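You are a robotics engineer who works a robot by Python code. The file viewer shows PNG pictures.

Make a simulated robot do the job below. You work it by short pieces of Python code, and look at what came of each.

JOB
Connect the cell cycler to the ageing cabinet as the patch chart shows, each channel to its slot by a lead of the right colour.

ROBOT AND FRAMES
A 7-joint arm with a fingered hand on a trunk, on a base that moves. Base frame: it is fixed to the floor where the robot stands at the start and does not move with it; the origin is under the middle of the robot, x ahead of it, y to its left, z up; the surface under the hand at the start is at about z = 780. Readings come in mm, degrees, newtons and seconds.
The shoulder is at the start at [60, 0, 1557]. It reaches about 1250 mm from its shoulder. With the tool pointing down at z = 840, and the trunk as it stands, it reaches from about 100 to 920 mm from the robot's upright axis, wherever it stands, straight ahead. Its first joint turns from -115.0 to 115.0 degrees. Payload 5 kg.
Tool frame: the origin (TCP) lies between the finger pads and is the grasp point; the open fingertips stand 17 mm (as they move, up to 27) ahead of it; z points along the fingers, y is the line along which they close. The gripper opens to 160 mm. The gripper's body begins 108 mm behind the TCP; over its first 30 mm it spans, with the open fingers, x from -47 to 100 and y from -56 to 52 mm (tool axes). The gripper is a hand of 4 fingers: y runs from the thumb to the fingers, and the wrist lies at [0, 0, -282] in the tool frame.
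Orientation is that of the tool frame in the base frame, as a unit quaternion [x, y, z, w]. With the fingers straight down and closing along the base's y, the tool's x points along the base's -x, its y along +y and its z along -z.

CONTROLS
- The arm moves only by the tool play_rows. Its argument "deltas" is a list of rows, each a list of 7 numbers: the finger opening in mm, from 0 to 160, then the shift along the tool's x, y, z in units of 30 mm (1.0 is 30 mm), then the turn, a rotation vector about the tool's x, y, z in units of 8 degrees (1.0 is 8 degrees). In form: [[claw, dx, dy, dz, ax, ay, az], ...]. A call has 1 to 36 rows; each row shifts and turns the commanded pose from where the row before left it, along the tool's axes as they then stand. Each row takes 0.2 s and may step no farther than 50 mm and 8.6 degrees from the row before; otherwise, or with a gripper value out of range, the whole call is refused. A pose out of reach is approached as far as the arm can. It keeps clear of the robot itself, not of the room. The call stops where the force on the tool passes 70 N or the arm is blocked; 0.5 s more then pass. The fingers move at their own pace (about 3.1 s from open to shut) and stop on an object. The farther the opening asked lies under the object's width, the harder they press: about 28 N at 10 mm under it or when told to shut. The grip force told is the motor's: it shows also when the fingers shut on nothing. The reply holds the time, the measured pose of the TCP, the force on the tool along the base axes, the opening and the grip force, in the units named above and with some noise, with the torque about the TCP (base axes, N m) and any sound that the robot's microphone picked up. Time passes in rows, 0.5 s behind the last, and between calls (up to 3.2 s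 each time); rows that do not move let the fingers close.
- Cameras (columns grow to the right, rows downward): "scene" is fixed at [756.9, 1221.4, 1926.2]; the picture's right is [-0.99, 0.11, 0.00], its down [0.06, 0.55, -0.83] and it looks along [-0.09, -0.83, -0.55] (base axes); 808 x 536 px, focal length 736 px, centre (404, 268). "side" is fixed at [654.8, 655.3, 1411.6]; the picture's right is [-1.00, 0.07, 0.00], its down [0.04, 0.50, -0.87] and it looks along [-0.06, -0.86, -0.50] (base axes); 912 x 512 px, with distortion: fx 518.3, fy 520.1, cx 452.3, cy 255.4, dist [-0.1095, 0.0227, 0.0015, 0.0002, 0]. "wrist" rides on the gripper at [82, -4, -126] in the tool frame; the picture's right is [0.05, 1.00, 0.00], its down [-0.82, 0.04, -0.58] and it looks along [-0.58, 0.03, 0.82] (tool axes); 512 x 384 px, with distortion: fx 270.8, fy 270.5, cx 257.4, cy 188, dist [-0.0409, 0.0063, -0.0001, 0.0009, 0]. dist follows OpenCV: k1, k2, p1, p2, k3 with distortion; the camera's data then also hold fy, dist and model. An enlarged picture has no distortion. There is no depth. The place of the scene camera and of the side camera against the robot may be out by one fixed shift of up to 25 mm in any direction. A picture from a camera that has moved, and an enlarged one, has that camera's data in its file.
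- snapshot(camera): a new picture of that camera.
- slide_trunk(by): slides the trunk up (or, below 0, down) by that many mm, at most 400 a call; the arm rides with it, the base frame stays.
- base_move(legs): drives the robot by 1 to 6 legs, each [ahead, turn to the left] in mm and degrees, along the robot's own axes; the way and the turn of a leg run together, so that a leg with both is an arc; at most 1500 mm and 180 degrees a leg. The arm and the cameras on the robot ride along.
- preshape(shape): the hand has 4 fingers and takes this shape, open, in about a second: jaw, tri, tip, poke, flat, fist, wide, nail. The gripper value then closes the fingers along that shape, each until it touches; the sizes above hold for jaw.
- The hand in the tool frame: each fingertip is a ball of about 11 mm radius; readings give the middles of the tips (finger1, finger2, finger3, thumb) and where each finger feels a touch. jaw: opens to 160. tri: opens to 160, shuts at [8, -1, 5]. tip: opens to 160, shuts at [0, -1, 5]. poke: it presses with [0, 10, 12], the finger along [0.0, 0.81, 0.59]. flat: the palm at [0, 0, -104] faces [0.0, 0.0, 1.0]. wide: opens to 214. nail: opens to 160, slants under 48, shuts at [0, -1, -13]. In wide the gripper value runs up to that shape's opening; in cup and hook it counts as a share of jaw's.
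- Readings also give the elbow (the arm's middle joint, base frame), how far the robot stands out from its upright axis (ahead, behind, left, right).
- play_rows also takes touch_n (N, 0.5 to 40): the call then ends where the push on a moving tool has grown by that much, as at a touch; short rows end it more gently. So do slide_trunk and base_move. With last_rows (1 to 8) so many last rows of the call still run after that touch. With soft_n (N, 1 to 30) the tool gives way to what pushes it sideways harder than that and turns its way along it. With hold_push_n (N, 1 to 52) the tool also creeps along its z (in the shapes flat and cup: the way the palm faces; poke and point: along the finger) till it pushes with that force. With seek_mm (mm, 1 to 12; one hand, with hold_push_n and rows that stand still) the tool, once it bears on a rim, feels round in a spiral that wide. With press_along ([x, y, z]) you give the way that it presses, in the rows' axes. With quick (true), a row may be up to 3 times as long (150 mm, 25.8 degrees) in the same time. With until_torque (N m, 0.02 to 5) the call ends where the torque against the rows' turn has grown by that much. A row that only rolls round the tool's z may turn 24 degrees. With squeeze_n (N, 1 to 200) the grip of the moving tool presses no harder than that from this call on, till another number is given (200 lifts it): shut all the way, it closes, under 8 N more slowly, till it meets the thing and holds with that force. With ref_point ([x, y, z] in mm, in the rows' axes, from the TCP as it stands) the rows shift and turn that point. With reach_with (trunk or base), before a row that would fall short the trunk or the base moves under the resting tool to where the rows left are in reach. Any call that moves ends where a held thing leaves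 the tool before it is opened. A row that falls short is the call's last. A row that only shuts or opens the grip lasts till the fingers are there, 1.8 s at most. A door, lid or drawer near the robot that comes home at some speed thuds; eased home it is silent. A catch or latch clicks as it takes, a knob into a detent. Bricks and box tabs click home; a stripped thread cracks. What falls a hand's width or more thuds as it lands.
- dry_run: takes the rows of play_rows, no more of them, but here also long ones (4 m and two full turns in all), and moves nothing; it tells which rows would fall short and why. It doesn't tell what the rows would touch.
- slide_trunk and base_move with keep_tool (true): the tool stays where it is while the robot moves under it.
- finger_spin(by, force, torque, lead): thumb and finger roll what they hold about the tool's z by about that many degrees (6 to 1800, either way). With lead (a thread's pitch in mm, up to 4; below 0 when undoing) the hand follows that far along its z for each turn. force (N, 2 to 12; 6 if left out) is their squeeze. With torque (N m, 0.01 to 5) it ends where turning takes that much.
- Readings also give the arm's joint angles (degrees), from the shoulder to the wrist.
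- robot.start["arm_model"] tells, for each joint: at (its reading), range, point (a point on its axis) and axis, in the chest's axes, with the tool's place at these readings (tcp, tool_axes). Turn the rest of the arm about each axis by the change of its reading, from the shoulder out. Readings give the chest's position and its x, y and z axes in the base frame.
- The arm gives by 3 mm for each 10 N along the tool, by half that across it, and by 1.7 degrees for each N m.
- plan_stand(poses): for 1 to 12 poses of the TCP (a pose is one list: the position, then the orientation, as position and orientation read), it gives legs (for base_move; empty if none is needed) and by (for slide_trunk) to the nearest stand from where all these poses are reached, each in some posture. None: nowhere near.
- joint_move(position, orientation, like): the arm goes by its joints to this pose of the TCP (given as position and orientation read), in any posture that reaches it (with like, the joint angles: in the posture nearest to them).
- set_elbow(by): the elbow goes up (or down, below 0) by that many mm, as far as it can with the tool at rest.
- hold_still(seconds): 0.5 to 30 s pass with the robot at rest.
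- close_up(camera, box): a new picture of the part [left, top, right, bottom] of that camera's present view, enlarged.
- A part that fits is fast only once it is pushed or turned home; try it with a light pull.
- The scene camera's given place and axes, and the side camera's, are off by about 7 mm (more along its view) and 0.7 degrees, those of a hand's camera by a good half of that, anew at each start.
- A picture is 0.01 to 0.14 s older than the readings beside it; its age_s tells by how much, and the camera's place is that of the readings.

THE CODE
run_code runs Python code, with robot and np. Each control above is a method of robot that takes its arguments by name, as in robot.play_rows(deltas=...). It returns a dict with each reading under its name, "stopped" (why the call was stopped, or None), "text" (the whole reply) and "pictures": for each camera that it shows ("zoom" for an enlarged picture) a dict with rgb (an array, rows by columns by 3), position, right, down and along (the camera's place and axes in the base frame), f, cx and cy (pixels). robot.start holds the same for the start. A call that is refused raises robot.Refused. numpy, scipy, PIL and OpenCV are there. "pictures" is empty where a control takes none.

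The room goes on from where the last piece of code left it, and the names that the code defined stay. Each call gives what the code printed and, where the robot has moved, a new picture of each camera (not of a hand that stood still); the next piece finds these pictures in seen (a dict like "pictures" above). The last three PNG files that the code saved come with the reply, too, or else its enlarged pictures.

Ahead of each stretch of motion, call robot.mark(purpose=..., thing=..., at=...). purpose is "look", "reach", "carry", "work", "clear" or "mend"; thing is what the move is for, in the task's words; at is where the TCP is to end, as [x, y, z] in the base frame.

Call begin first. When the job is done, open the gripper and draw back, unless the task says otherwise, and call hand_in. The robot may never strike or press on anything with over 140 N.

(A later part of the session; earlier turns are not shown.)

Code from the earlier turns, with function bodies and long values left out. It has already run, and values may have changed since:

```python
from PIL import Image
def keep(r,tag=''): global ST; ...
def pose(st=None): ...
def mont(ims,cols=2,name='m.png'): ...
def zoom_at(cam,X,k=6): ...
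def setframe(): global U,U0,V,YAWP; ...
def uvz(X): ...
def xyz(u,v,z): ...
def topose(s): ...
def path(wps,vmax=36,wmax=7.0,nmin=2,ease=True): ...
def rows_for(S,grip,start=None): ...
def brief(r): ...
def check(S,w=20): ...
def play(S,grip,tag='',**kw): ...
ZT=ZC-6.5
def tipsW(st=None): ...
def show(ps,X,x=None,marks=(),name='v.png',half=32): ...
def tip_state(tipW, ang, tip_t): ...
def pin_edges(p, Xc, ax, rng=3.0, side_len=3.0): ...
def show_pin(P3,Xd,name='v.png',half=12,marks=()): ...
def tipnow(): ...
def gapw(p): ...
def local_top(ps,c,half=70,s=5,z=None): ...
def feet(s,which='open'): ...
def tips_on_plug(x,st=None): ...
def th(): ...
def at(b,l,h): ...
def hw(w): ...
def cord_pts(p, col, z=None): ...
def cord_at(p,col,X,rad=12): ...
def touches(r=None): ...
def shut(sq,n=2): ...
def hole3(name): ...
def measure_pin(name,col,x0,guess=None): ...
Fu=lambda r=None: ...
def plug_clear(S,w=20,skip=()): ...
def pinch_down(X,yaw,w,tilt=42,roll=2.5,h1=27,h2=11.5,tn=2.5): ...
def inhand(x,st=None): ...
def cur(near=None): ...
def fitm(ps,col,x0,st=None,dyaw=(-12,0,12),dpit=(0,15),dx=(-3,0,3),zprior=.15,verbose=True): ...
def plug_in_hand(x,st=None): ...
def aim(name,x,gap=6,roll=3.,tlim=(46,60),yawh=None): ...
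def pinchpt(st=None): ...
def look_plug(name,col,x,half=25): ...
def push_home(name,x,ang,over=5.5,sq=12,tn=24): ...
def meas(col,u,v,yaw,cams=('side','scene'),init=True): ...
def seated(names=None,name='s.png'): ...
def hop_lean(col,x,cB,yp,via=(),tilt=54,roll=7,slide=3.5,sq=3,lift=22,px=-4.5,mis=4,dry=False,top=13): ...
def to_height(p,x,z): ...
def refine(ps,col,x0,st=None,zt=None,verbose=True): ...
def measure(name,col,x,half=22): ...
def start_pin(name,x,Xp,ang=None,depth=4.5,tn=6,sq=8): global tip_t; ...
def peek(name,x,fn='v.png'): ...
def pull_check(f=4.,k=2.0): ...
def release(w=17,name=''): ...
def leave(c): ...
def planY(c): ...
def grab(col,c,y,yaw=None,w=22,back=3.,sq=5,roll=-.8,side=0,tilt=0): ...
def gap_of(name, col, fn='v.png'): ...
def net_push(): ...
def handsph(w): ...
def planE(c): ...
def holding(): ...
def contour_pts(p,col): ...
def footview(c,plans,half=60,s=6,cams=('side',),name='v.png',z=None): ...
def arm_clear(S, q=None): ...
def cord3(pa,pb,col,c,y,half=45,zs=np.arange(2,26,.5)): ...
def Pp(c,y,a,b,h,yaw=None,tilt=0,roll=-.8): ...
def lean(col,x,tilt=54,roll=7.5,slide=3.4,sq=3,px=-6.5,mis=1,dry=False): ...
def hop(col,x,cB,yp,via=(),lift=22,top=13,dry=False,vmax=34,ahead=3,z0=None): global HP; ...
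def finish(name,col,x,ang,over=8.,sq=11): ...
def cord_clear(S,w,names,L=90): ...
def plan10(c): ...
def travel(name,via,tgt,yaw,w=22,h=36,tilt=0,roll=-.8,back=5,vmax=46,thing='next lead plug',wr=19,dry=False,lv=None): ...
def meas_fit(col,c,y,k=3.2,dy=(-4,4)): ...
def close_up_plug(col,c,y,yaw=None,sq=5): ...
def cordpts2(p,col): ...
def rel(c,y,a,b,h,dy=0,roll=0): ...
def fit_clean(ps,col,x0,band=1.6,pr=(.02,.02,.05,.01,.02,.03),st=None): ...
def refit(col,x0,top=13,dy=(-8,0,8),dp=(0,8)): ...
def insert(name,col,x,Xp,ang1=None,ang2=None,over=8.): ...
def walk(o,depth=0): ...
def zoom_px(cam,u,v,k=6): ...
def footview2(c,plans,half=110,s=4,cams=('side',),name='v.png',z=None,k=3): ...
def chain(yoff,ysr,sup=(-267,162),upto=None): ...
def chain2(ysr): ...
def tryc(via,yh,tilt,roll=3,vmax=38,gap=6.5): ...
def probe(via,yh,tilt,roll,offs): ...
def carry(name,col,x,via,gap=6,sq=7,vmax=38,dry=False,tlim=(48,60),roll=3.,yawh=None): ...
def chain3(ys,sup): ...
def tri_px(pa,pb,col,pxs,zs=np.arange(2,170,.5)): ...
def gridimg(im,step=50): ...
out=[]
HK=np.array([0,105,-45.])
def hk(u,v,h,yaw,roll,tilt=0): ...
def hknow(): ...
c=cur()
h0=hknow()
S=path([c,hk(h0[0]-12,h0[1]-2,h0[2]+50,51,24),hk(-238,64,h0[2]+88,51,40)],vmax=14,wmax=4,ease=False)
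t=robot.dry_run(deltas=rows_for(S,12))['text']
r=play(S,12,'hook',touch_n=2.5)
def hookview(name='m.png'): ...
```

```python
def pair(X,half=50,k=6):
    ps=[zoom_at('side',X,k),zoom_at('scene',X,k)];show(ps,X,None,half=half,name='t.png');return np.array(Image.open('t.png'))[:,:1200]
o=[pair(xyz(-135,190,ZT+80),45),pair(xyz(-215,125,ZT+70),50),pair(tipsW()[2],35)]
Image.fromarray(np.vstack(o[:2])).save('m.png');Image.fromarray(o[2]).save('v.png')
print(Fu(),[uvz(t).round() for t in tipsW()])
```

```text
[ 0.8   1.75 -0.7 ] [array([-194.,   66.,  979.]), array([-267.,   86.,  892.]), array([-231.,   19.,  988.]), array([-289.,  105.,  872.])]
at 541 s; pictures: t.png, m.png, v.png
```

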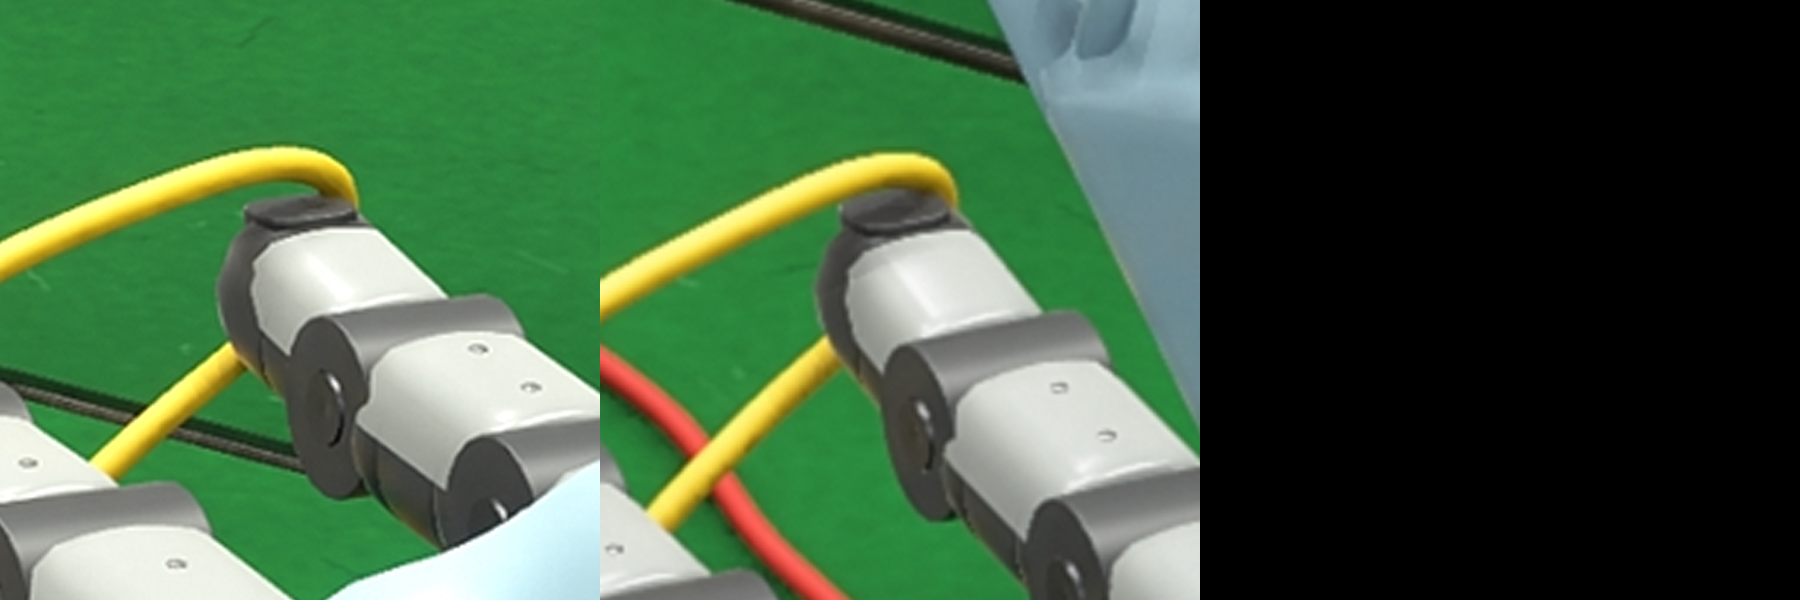

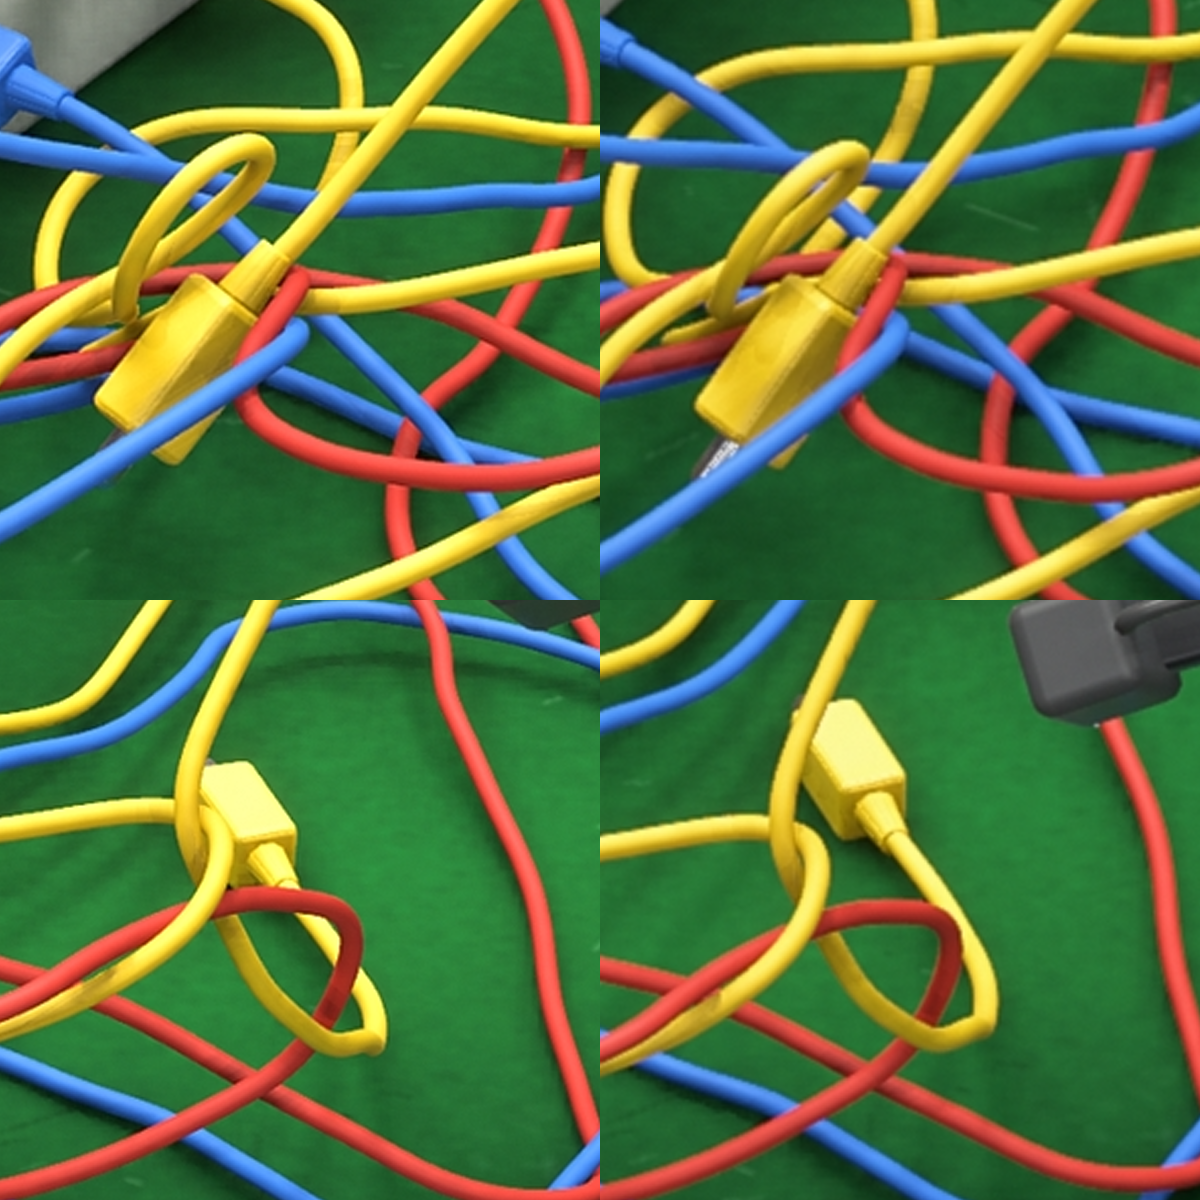

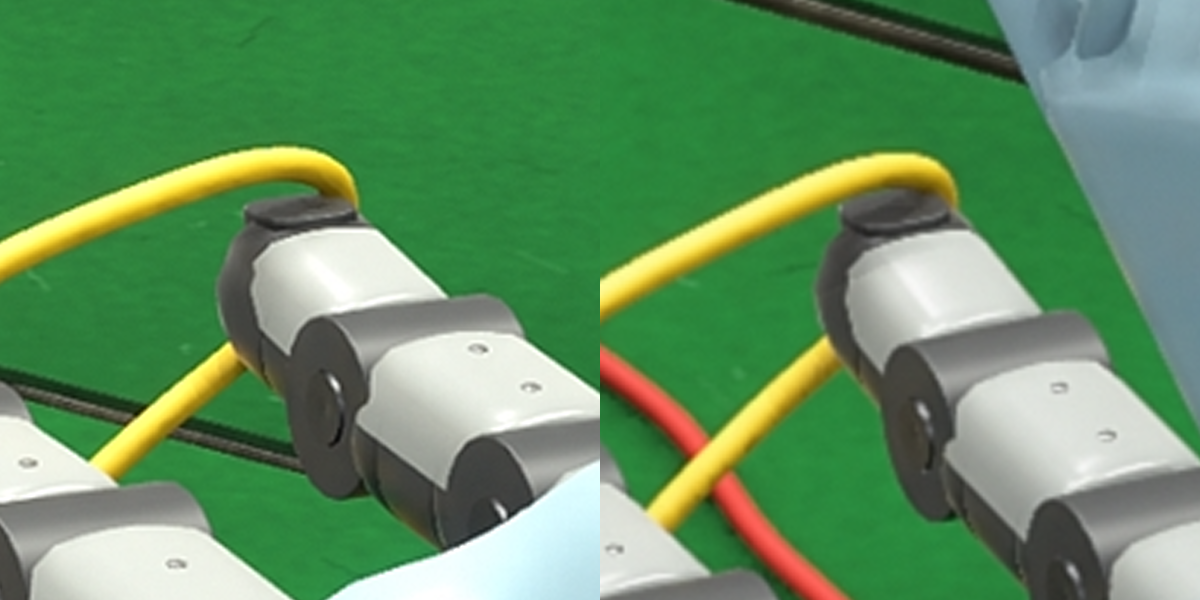

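```python
HK=np.array([-30,131,-22.]);print(hknow())
c=cur();h0=hknow()
S=path([c,hk(-215,70,262,51,54),hk(-205,150,320,51,62),hk(-195,205,400,51,62),hk(-195,215,620,51,62)],vmax=40,wmax=8,ease=False)
print(len(S),check(S,12),np.min(plug_clear(S,12)));print(robot.dry_run(deltas=rows_for(S,12))['text'][:300])
S2=path([S[-1],hk(-300,300,600,51,62),hk(-300,300,490,51,62),hk(-340,480,300,51,50),hk(-380,580,130,51,10)],vmax=60,wmax=10,ease=False)
print(robot.dry_run(deltas=rows_for(np.vstack([S,S2]),12))['text'][:300])
```

```text
[-231.06   19.5   207.66]
13 [175.55 185.19  93.22] 185.0
every row is in reach
fingertips at the last pose, as now bent (base frame): [[607.0, -142.0, 1394.0], [571.0, -118.0, 1287.0], [548.0, -153.0, 1402.0], [567.0, -100.0, 1257.0]]
every row is in reach
fingertips at the last pose, as now bent (base frame): [[686.0, 266.0, 904.0], [634.0, 360.0, 863.0], [629.0, 248.0, 911.0], [626.0, 394.0, 859.0]]
at 541 s; pictures: scene, wrist, side
```

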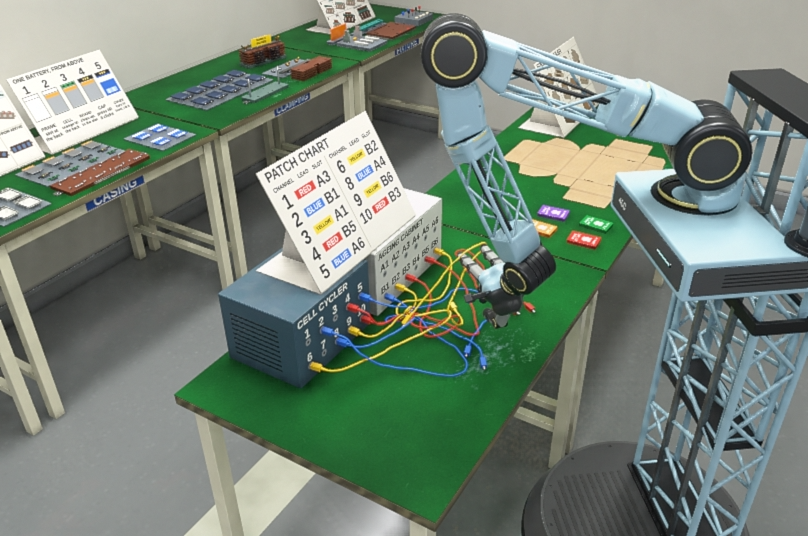

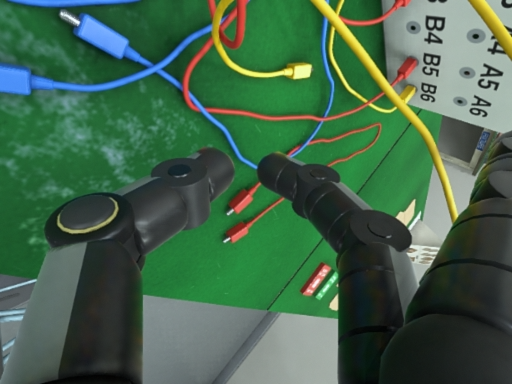

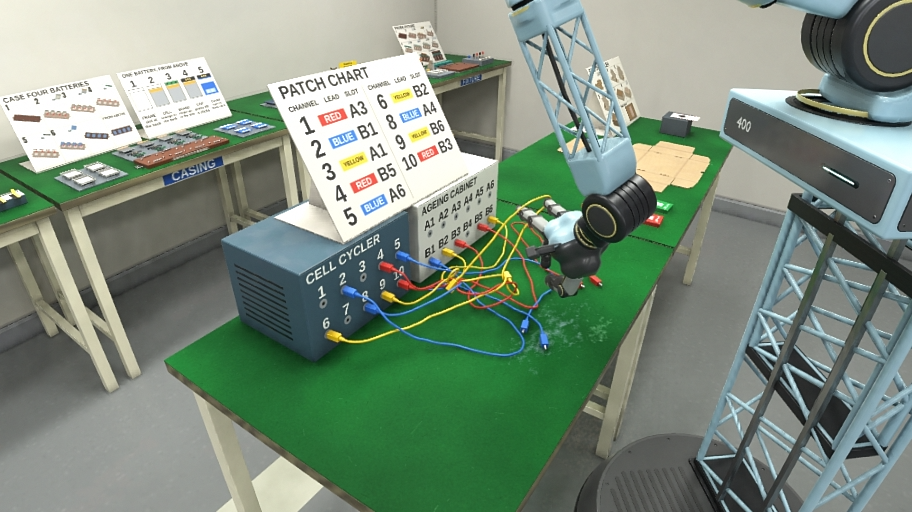

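```python
c=cur()
S=path([c,hk(-217,62,252,51,56),hk(-208,140,315,51,62),hk(-203,170,345,51,62)],vmax=16,wmax=5,ease=False)
robot.mark(purpose='mend',thing='yellow lead caught on the spare finger: lift it out of the tangle',at=topose(S[-1])[0].tolist())
r=play(S,12,'hook',touch_n=2.);print(hknow(),Fu())
o=[pair(xyz(-190,160,ZT+95),85,4.5),pair(tipsW()[2],35)]
Image.fromarray(np.vstack(o)).save('m.png')
```

```text
t 549.2 stopped: None | pinch [ 535.24 -139.78  998.17   12.94    0.11   62.17] uvz [-212.76  215.99  998.17] | F [0.2, 0.2, -0.3] T [0.01, 0.01, -0.02] | w 10.5 0.0 | q [-3.2, 58.6, 11.2, 129.3, 84.0, -72.2, 7.1]
    fingertips: [[30.2, 122.8, -12.7], [-0.3, 16.0, 6.5], [-29.8, 131.2, -21.6], [0.0, -19.1, 3.3]]
    joints allow a turn about the tool's z of: [170.0, -180.0]
[-203.16  169.18  346.11] [ 0.04  0.28 -0.3 ]
at 550 s; pictures: scene, wrist, side, t.png, m.png
```

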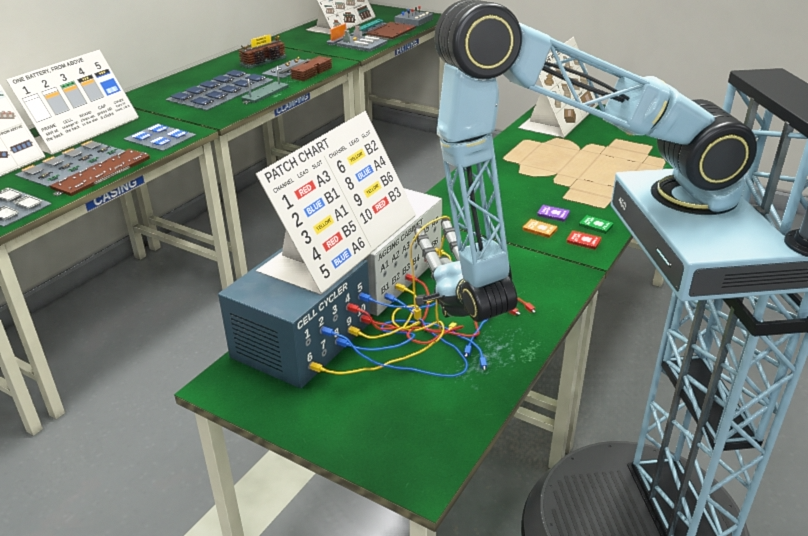

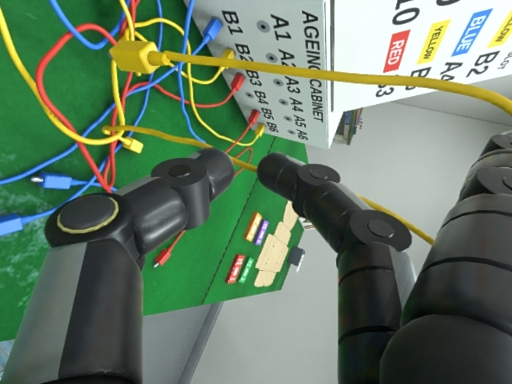

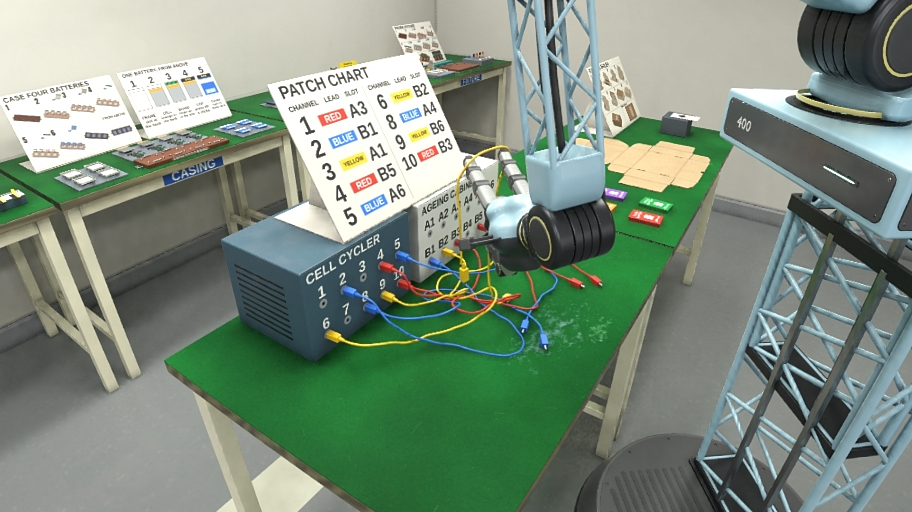

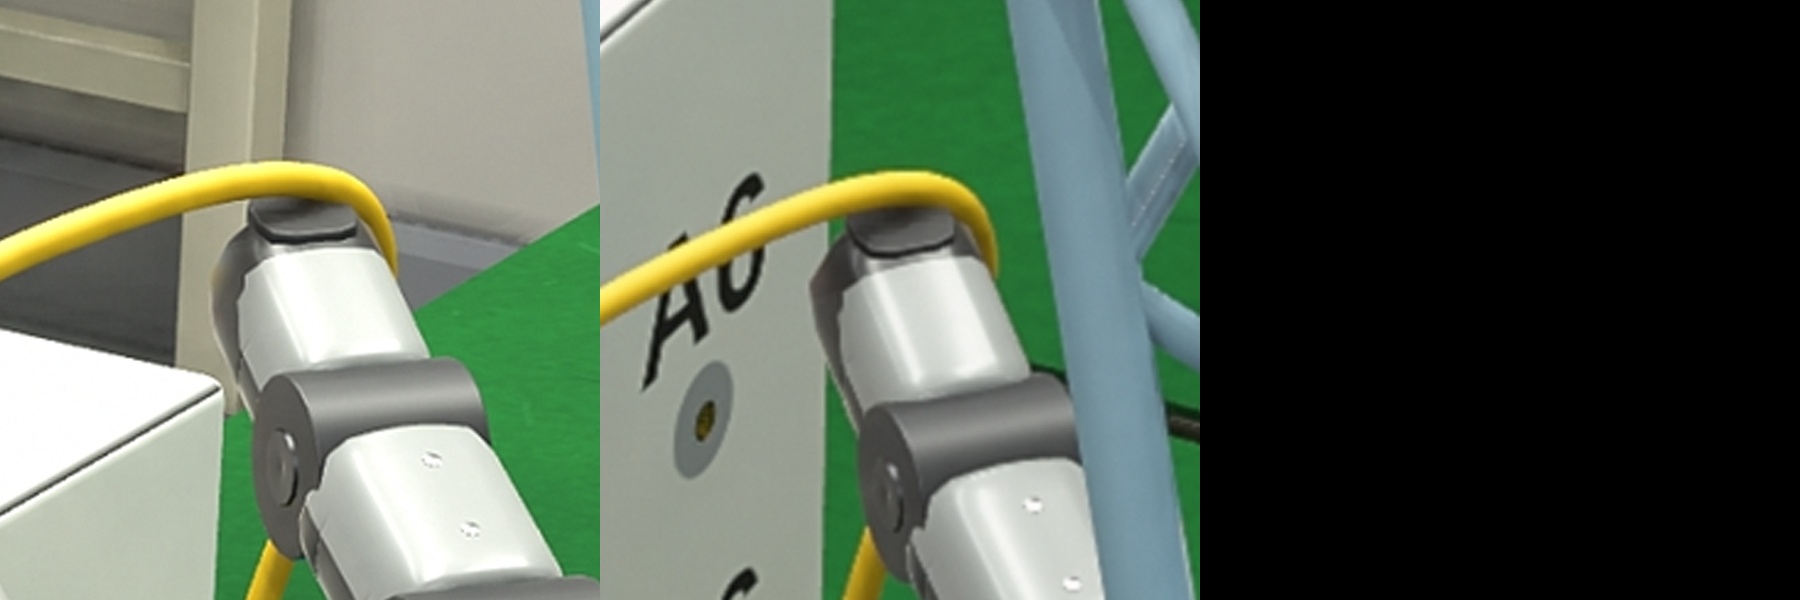

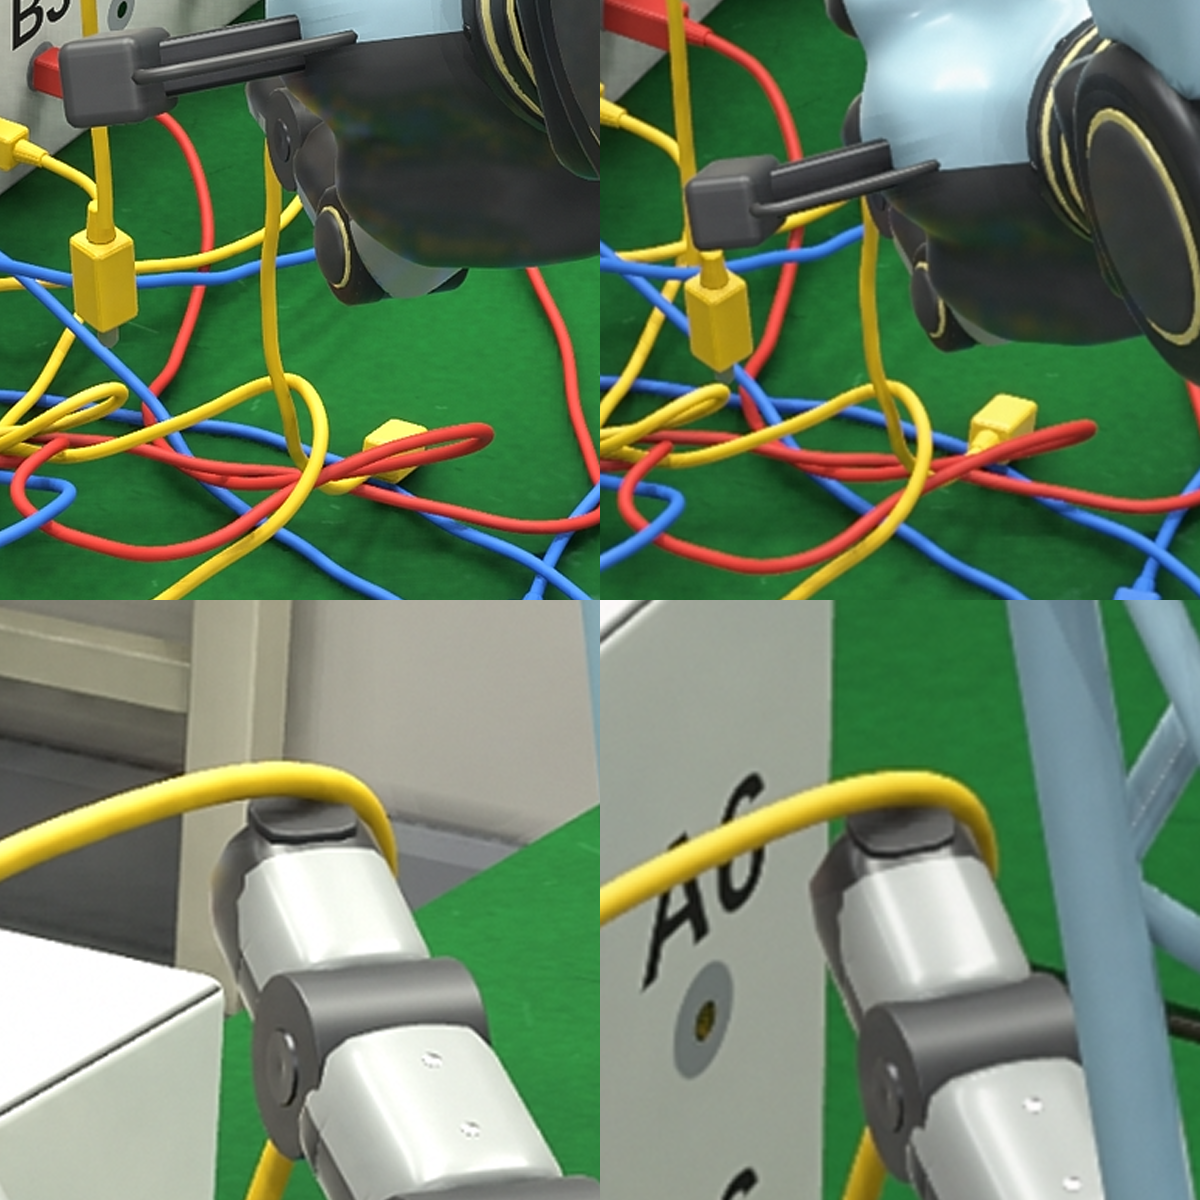

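```python
c=cur()
S=path([c,hk(-201,173,385,51,74),hk(-198,178,440,51,78),hk(-196,182,500,51,78)],vmax=16,wmax=5,ease=False)
t=robot.dry_run(deltas=rows_for(S,12))['text'];print(t[:100],check(S,12));assert 'every row' in t
r=play(S,12,'hook',touch_n=2.);print(hknow(),Fu())
o=[pair(xyz(-195,165,ZT+85),85,4.5),pair(tipsW()[2],45)]
Image.fromarray(np.vstack(o)).save('m.png')
```

```text
every row is in reach
fingertips at the last pose, as now bent (base frame): [[588.0, -171.0, 1270.0 [186.45 196.51 180.4 ]
t 560.3 stopped: None | pinch [ 559.19 -170.54 1146.62   12.99    0.56   78.  ] uvz [-175.    206.25 1146.62] | F [0.3, 0.9, -1.1] T [-0.02, 0.0, -0.01] | w 10.5 0.0 | q [-7.0, 48.0, 6.8, 132.0, 88.0, -83.0, -0.2]
    fingertips: [[30.4, 122.4, -12.5], [-0.3, 16.0, 6.5], [-29.8, 131.2, -21.6], [0.0, -19.1, 3.3]]
    joints allow a turn about the tool's z of: [170.0, -170.0]
[-193.5   182.27  499.77] [-0.31  0.9  -1.1 ]
at 561 s; pictures: scene, wrist, side, t.png, m.png
```

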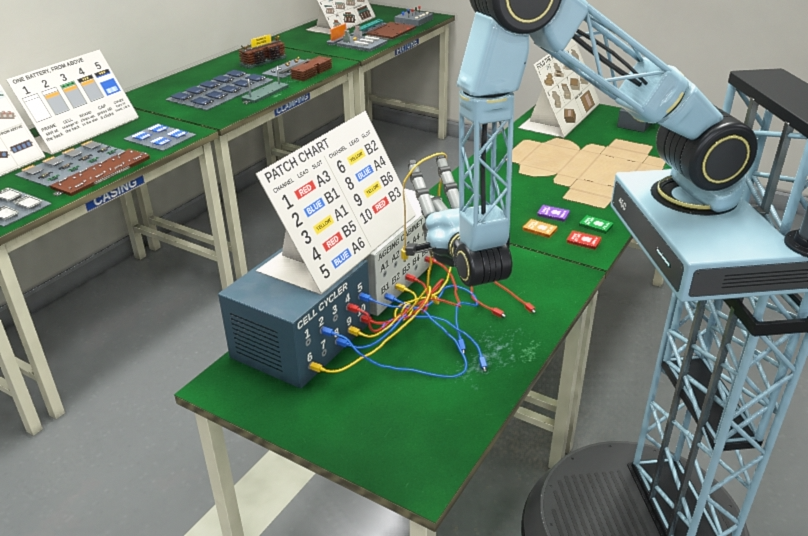

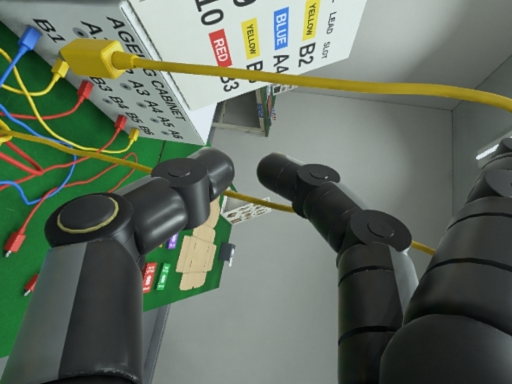

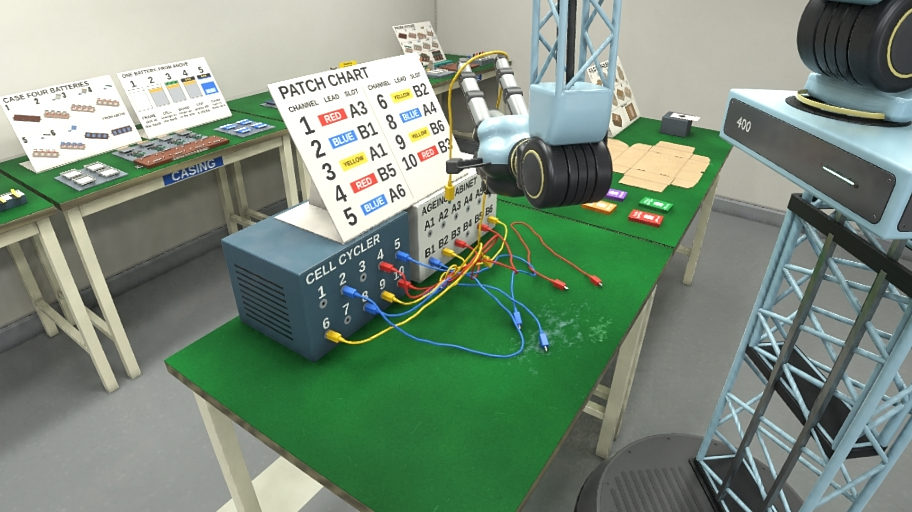

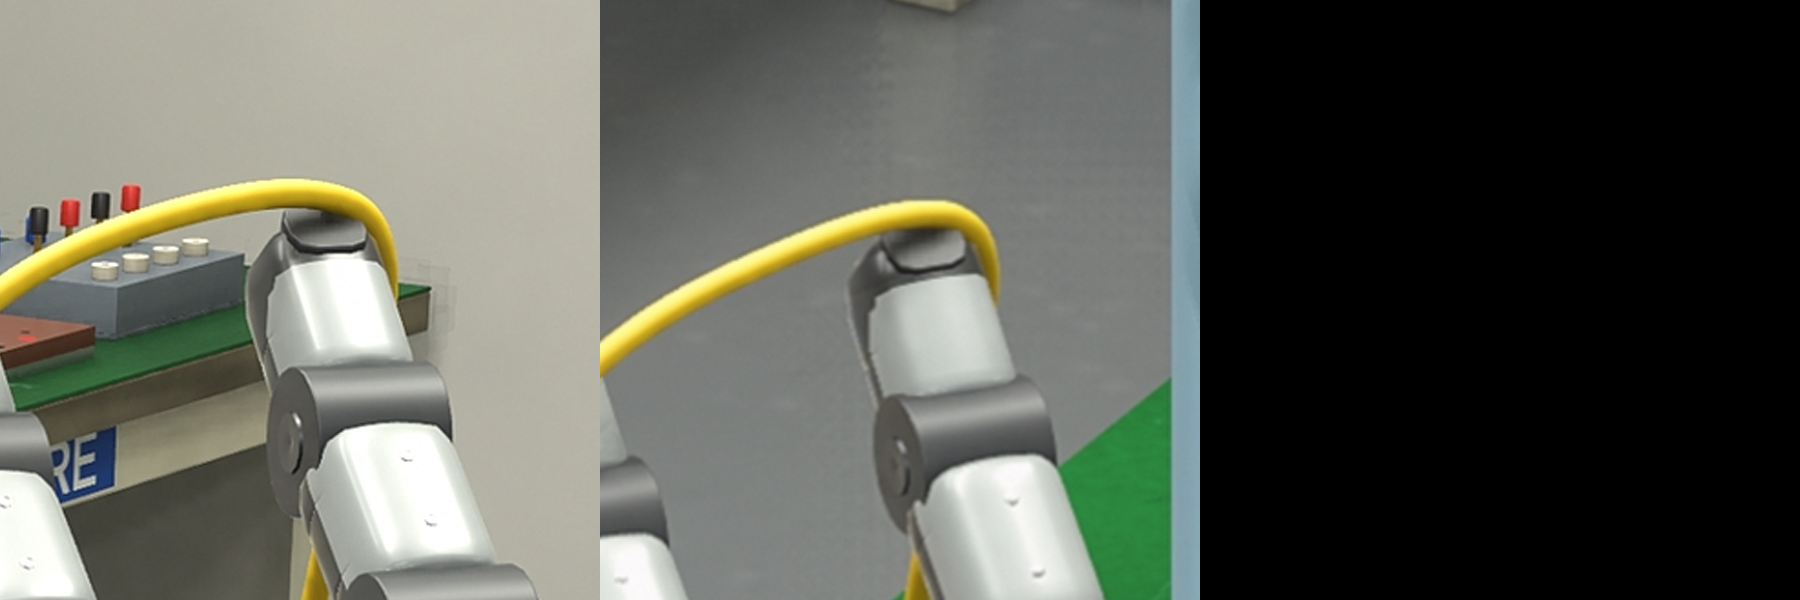

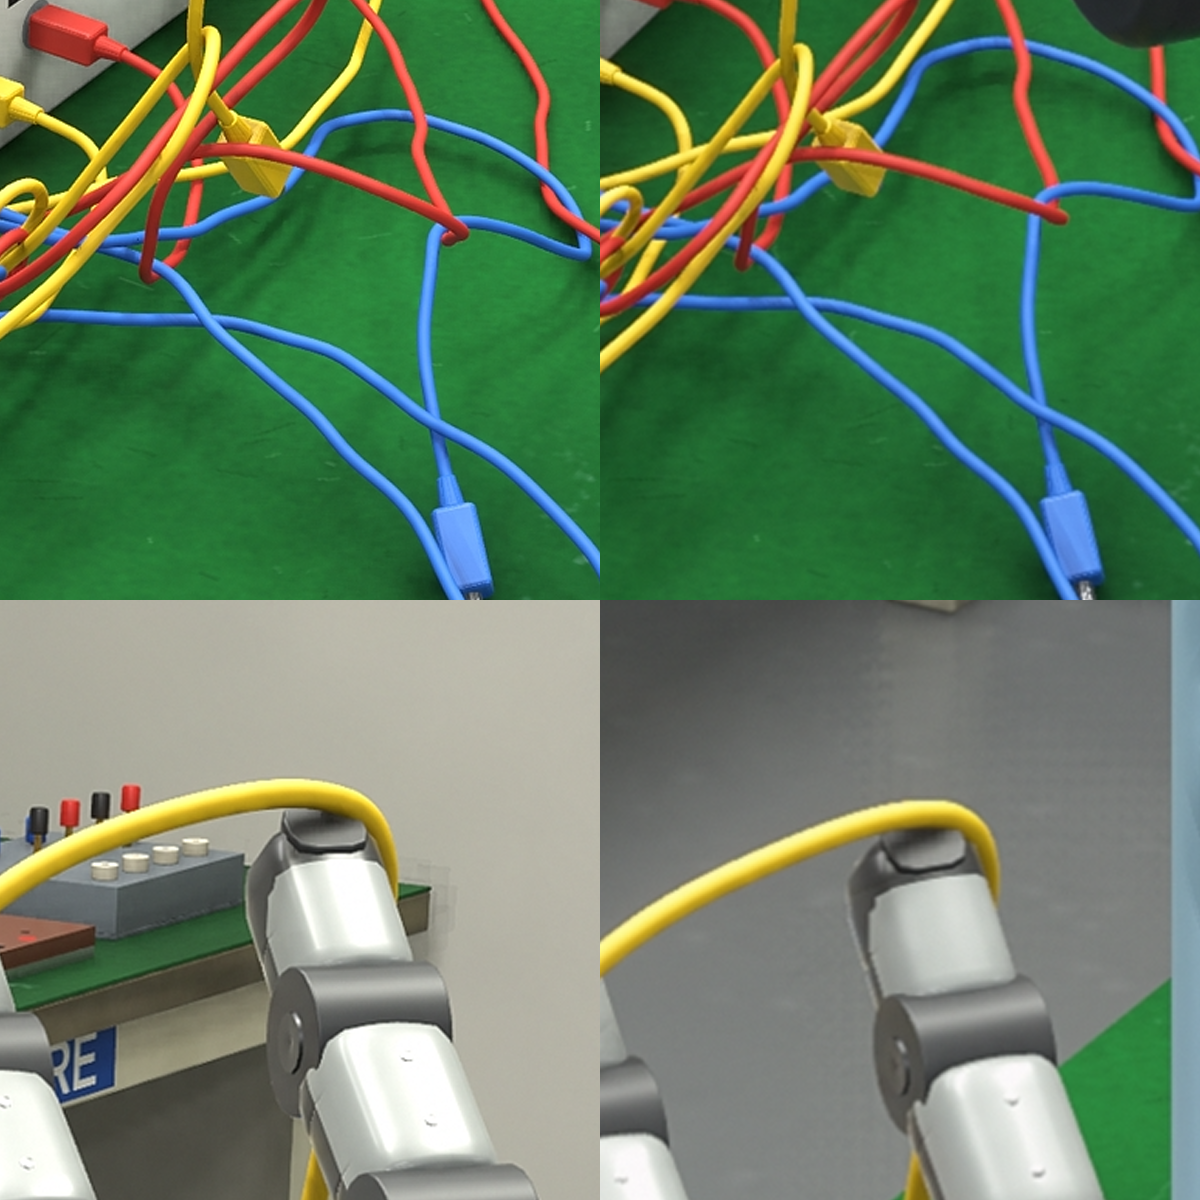

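```python
pa=zoom_at('side',xyz(-195,165,ZT+150),6);pb=zoom_at('scene',xyz(-195,165,ZT+150),6)
mont([gridimg(pa['rgb']),gridimg(pb['rgb'])],2,'m.png')
Image.fromarray(pair(xyz(-205,175,ZT+160),40)).save('v.png')
pw=robot.close_up(camera='wrist',box=[0,80,128,176])['pictures']['zoom'];Image.fromarray(pw['rgb']).save('t.png')
r=keep(robot.hold_still(seconds=.5),'still');print(r['text'][:400])
```

```text
clock: 567.3
position: [558.0, -165.7, 1147.6]
orientation: [0.772, 0.09, 0.075, 0.625]
ft_force: [0.4, 0.3, -0.5]
mean force: [0.01, -0.25, -1.27]
ft_torque: [0.05, 0.01, 0.01]
grip_width: 10.5
grasp_force: 0.0
shape: tip
fingertips: [[30.5, 125.9, -14.7], [-0.3, 16.0, 6.5], [-29.8, 131.2, -21.6], [0.0, -19.1, 3.3]]
joint angles: [-7.0, 48.1, 6.8, 132.0, 88.0, -83.1, -0.2]
elbow: [460.0, 54.0, 16
at 567 s; pictures: scene, wrist, side, m.png, v.png, t.png
```

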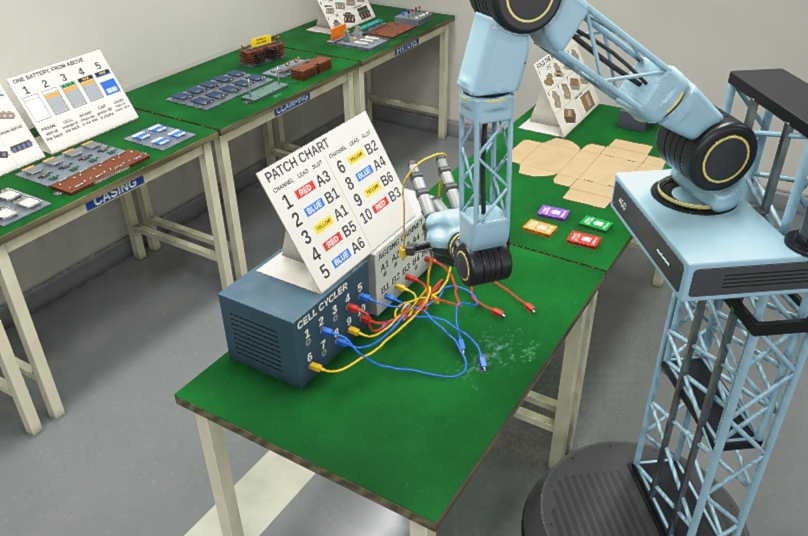

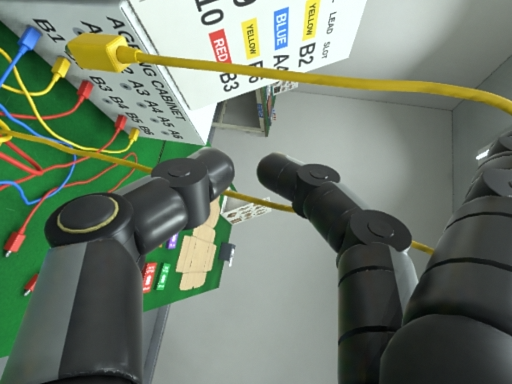

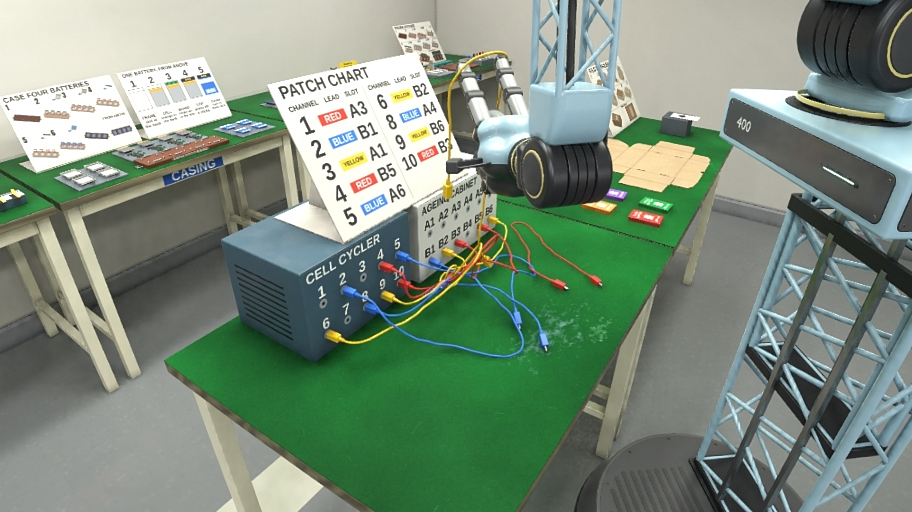

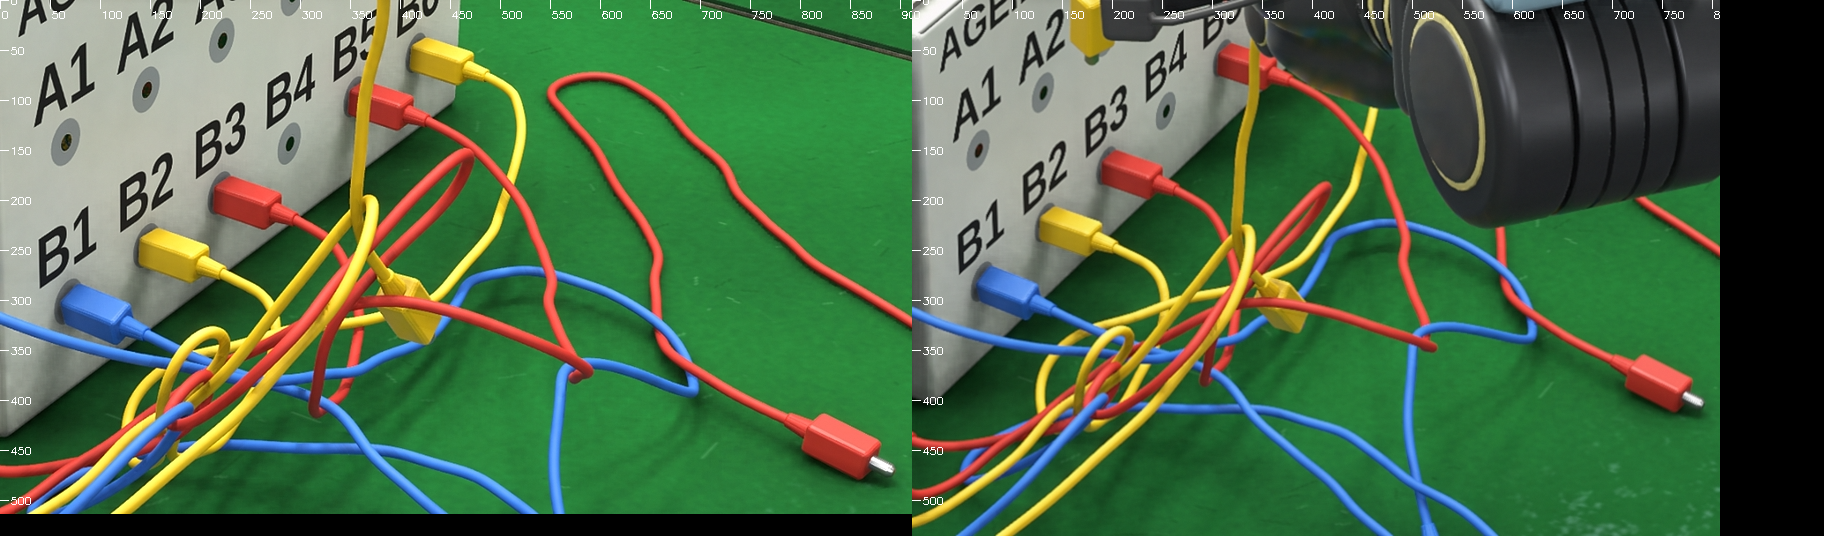

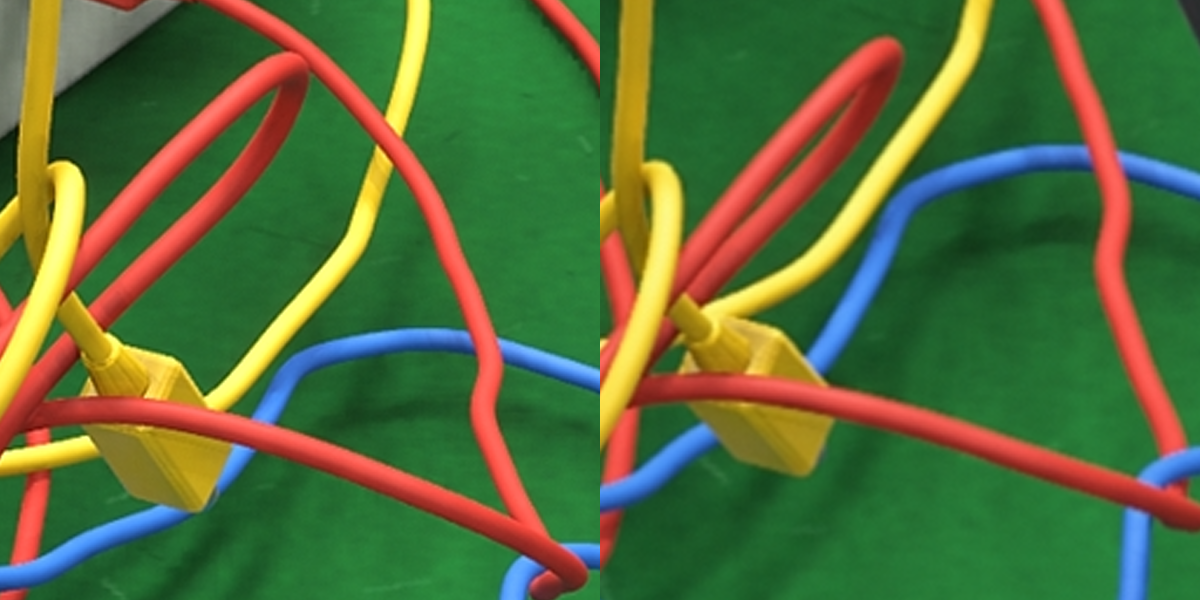

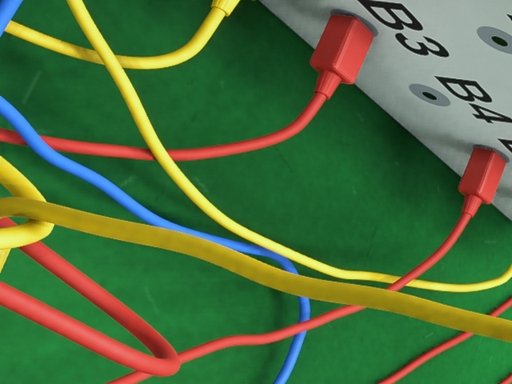

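```python
c=cur()
S=path([c,hk(-188,205,535,51,78),hk(-180,235,575,51,78),hk(-178,245,610,51,78)],vmax=9,wmax=5,ease=False)
t=robot.dry_run(deltas=rows_for(S,12))['text'];print(t[:100],check(S,12));assert 'every row' in t
r=play(S,12,'hook',touch_n=2.5);print(hknow(),Fu())
Image.fromarray(np.vstack([pair(xyz(-185,210,ZT+170),60),pair(xyz(-110,250,ZT+80),130,3)])).save('v.png')
```

```text
every row is in reach
fingertips at the last pose, as now bent (base frame): [[639.0, -129.0, 1384.0 [231.93 234.09 311.61]
t 576.0 stopped: None | pinch [ 609.09 -130.54 1256.52   12.99    0.56   78.  ] uvz [-159.9   268.39 1256.52] | F [0.4, -0.7, 0.3] T [-0.02, -0.02, 0.04] | w 10.5 0.0 | q [-7.7, 36.1, 10.1, 127.1, 94.0, -84.9, -16.9]
    fingertips: [[30.5, 125.9, -14.7], [-0.3, 16.0, 6.5], [-29.6, 123.1, -13.9], [0.0, -19.1, 3.3]]
    joints allow a turn about the tool's z of: [190.0, -150.0]
[-178.39  244.41  609.67] [ 0.74 -0.31  0.3 ]
at 577 s; pictures: scene, wrist, side, t.png, v.png
```

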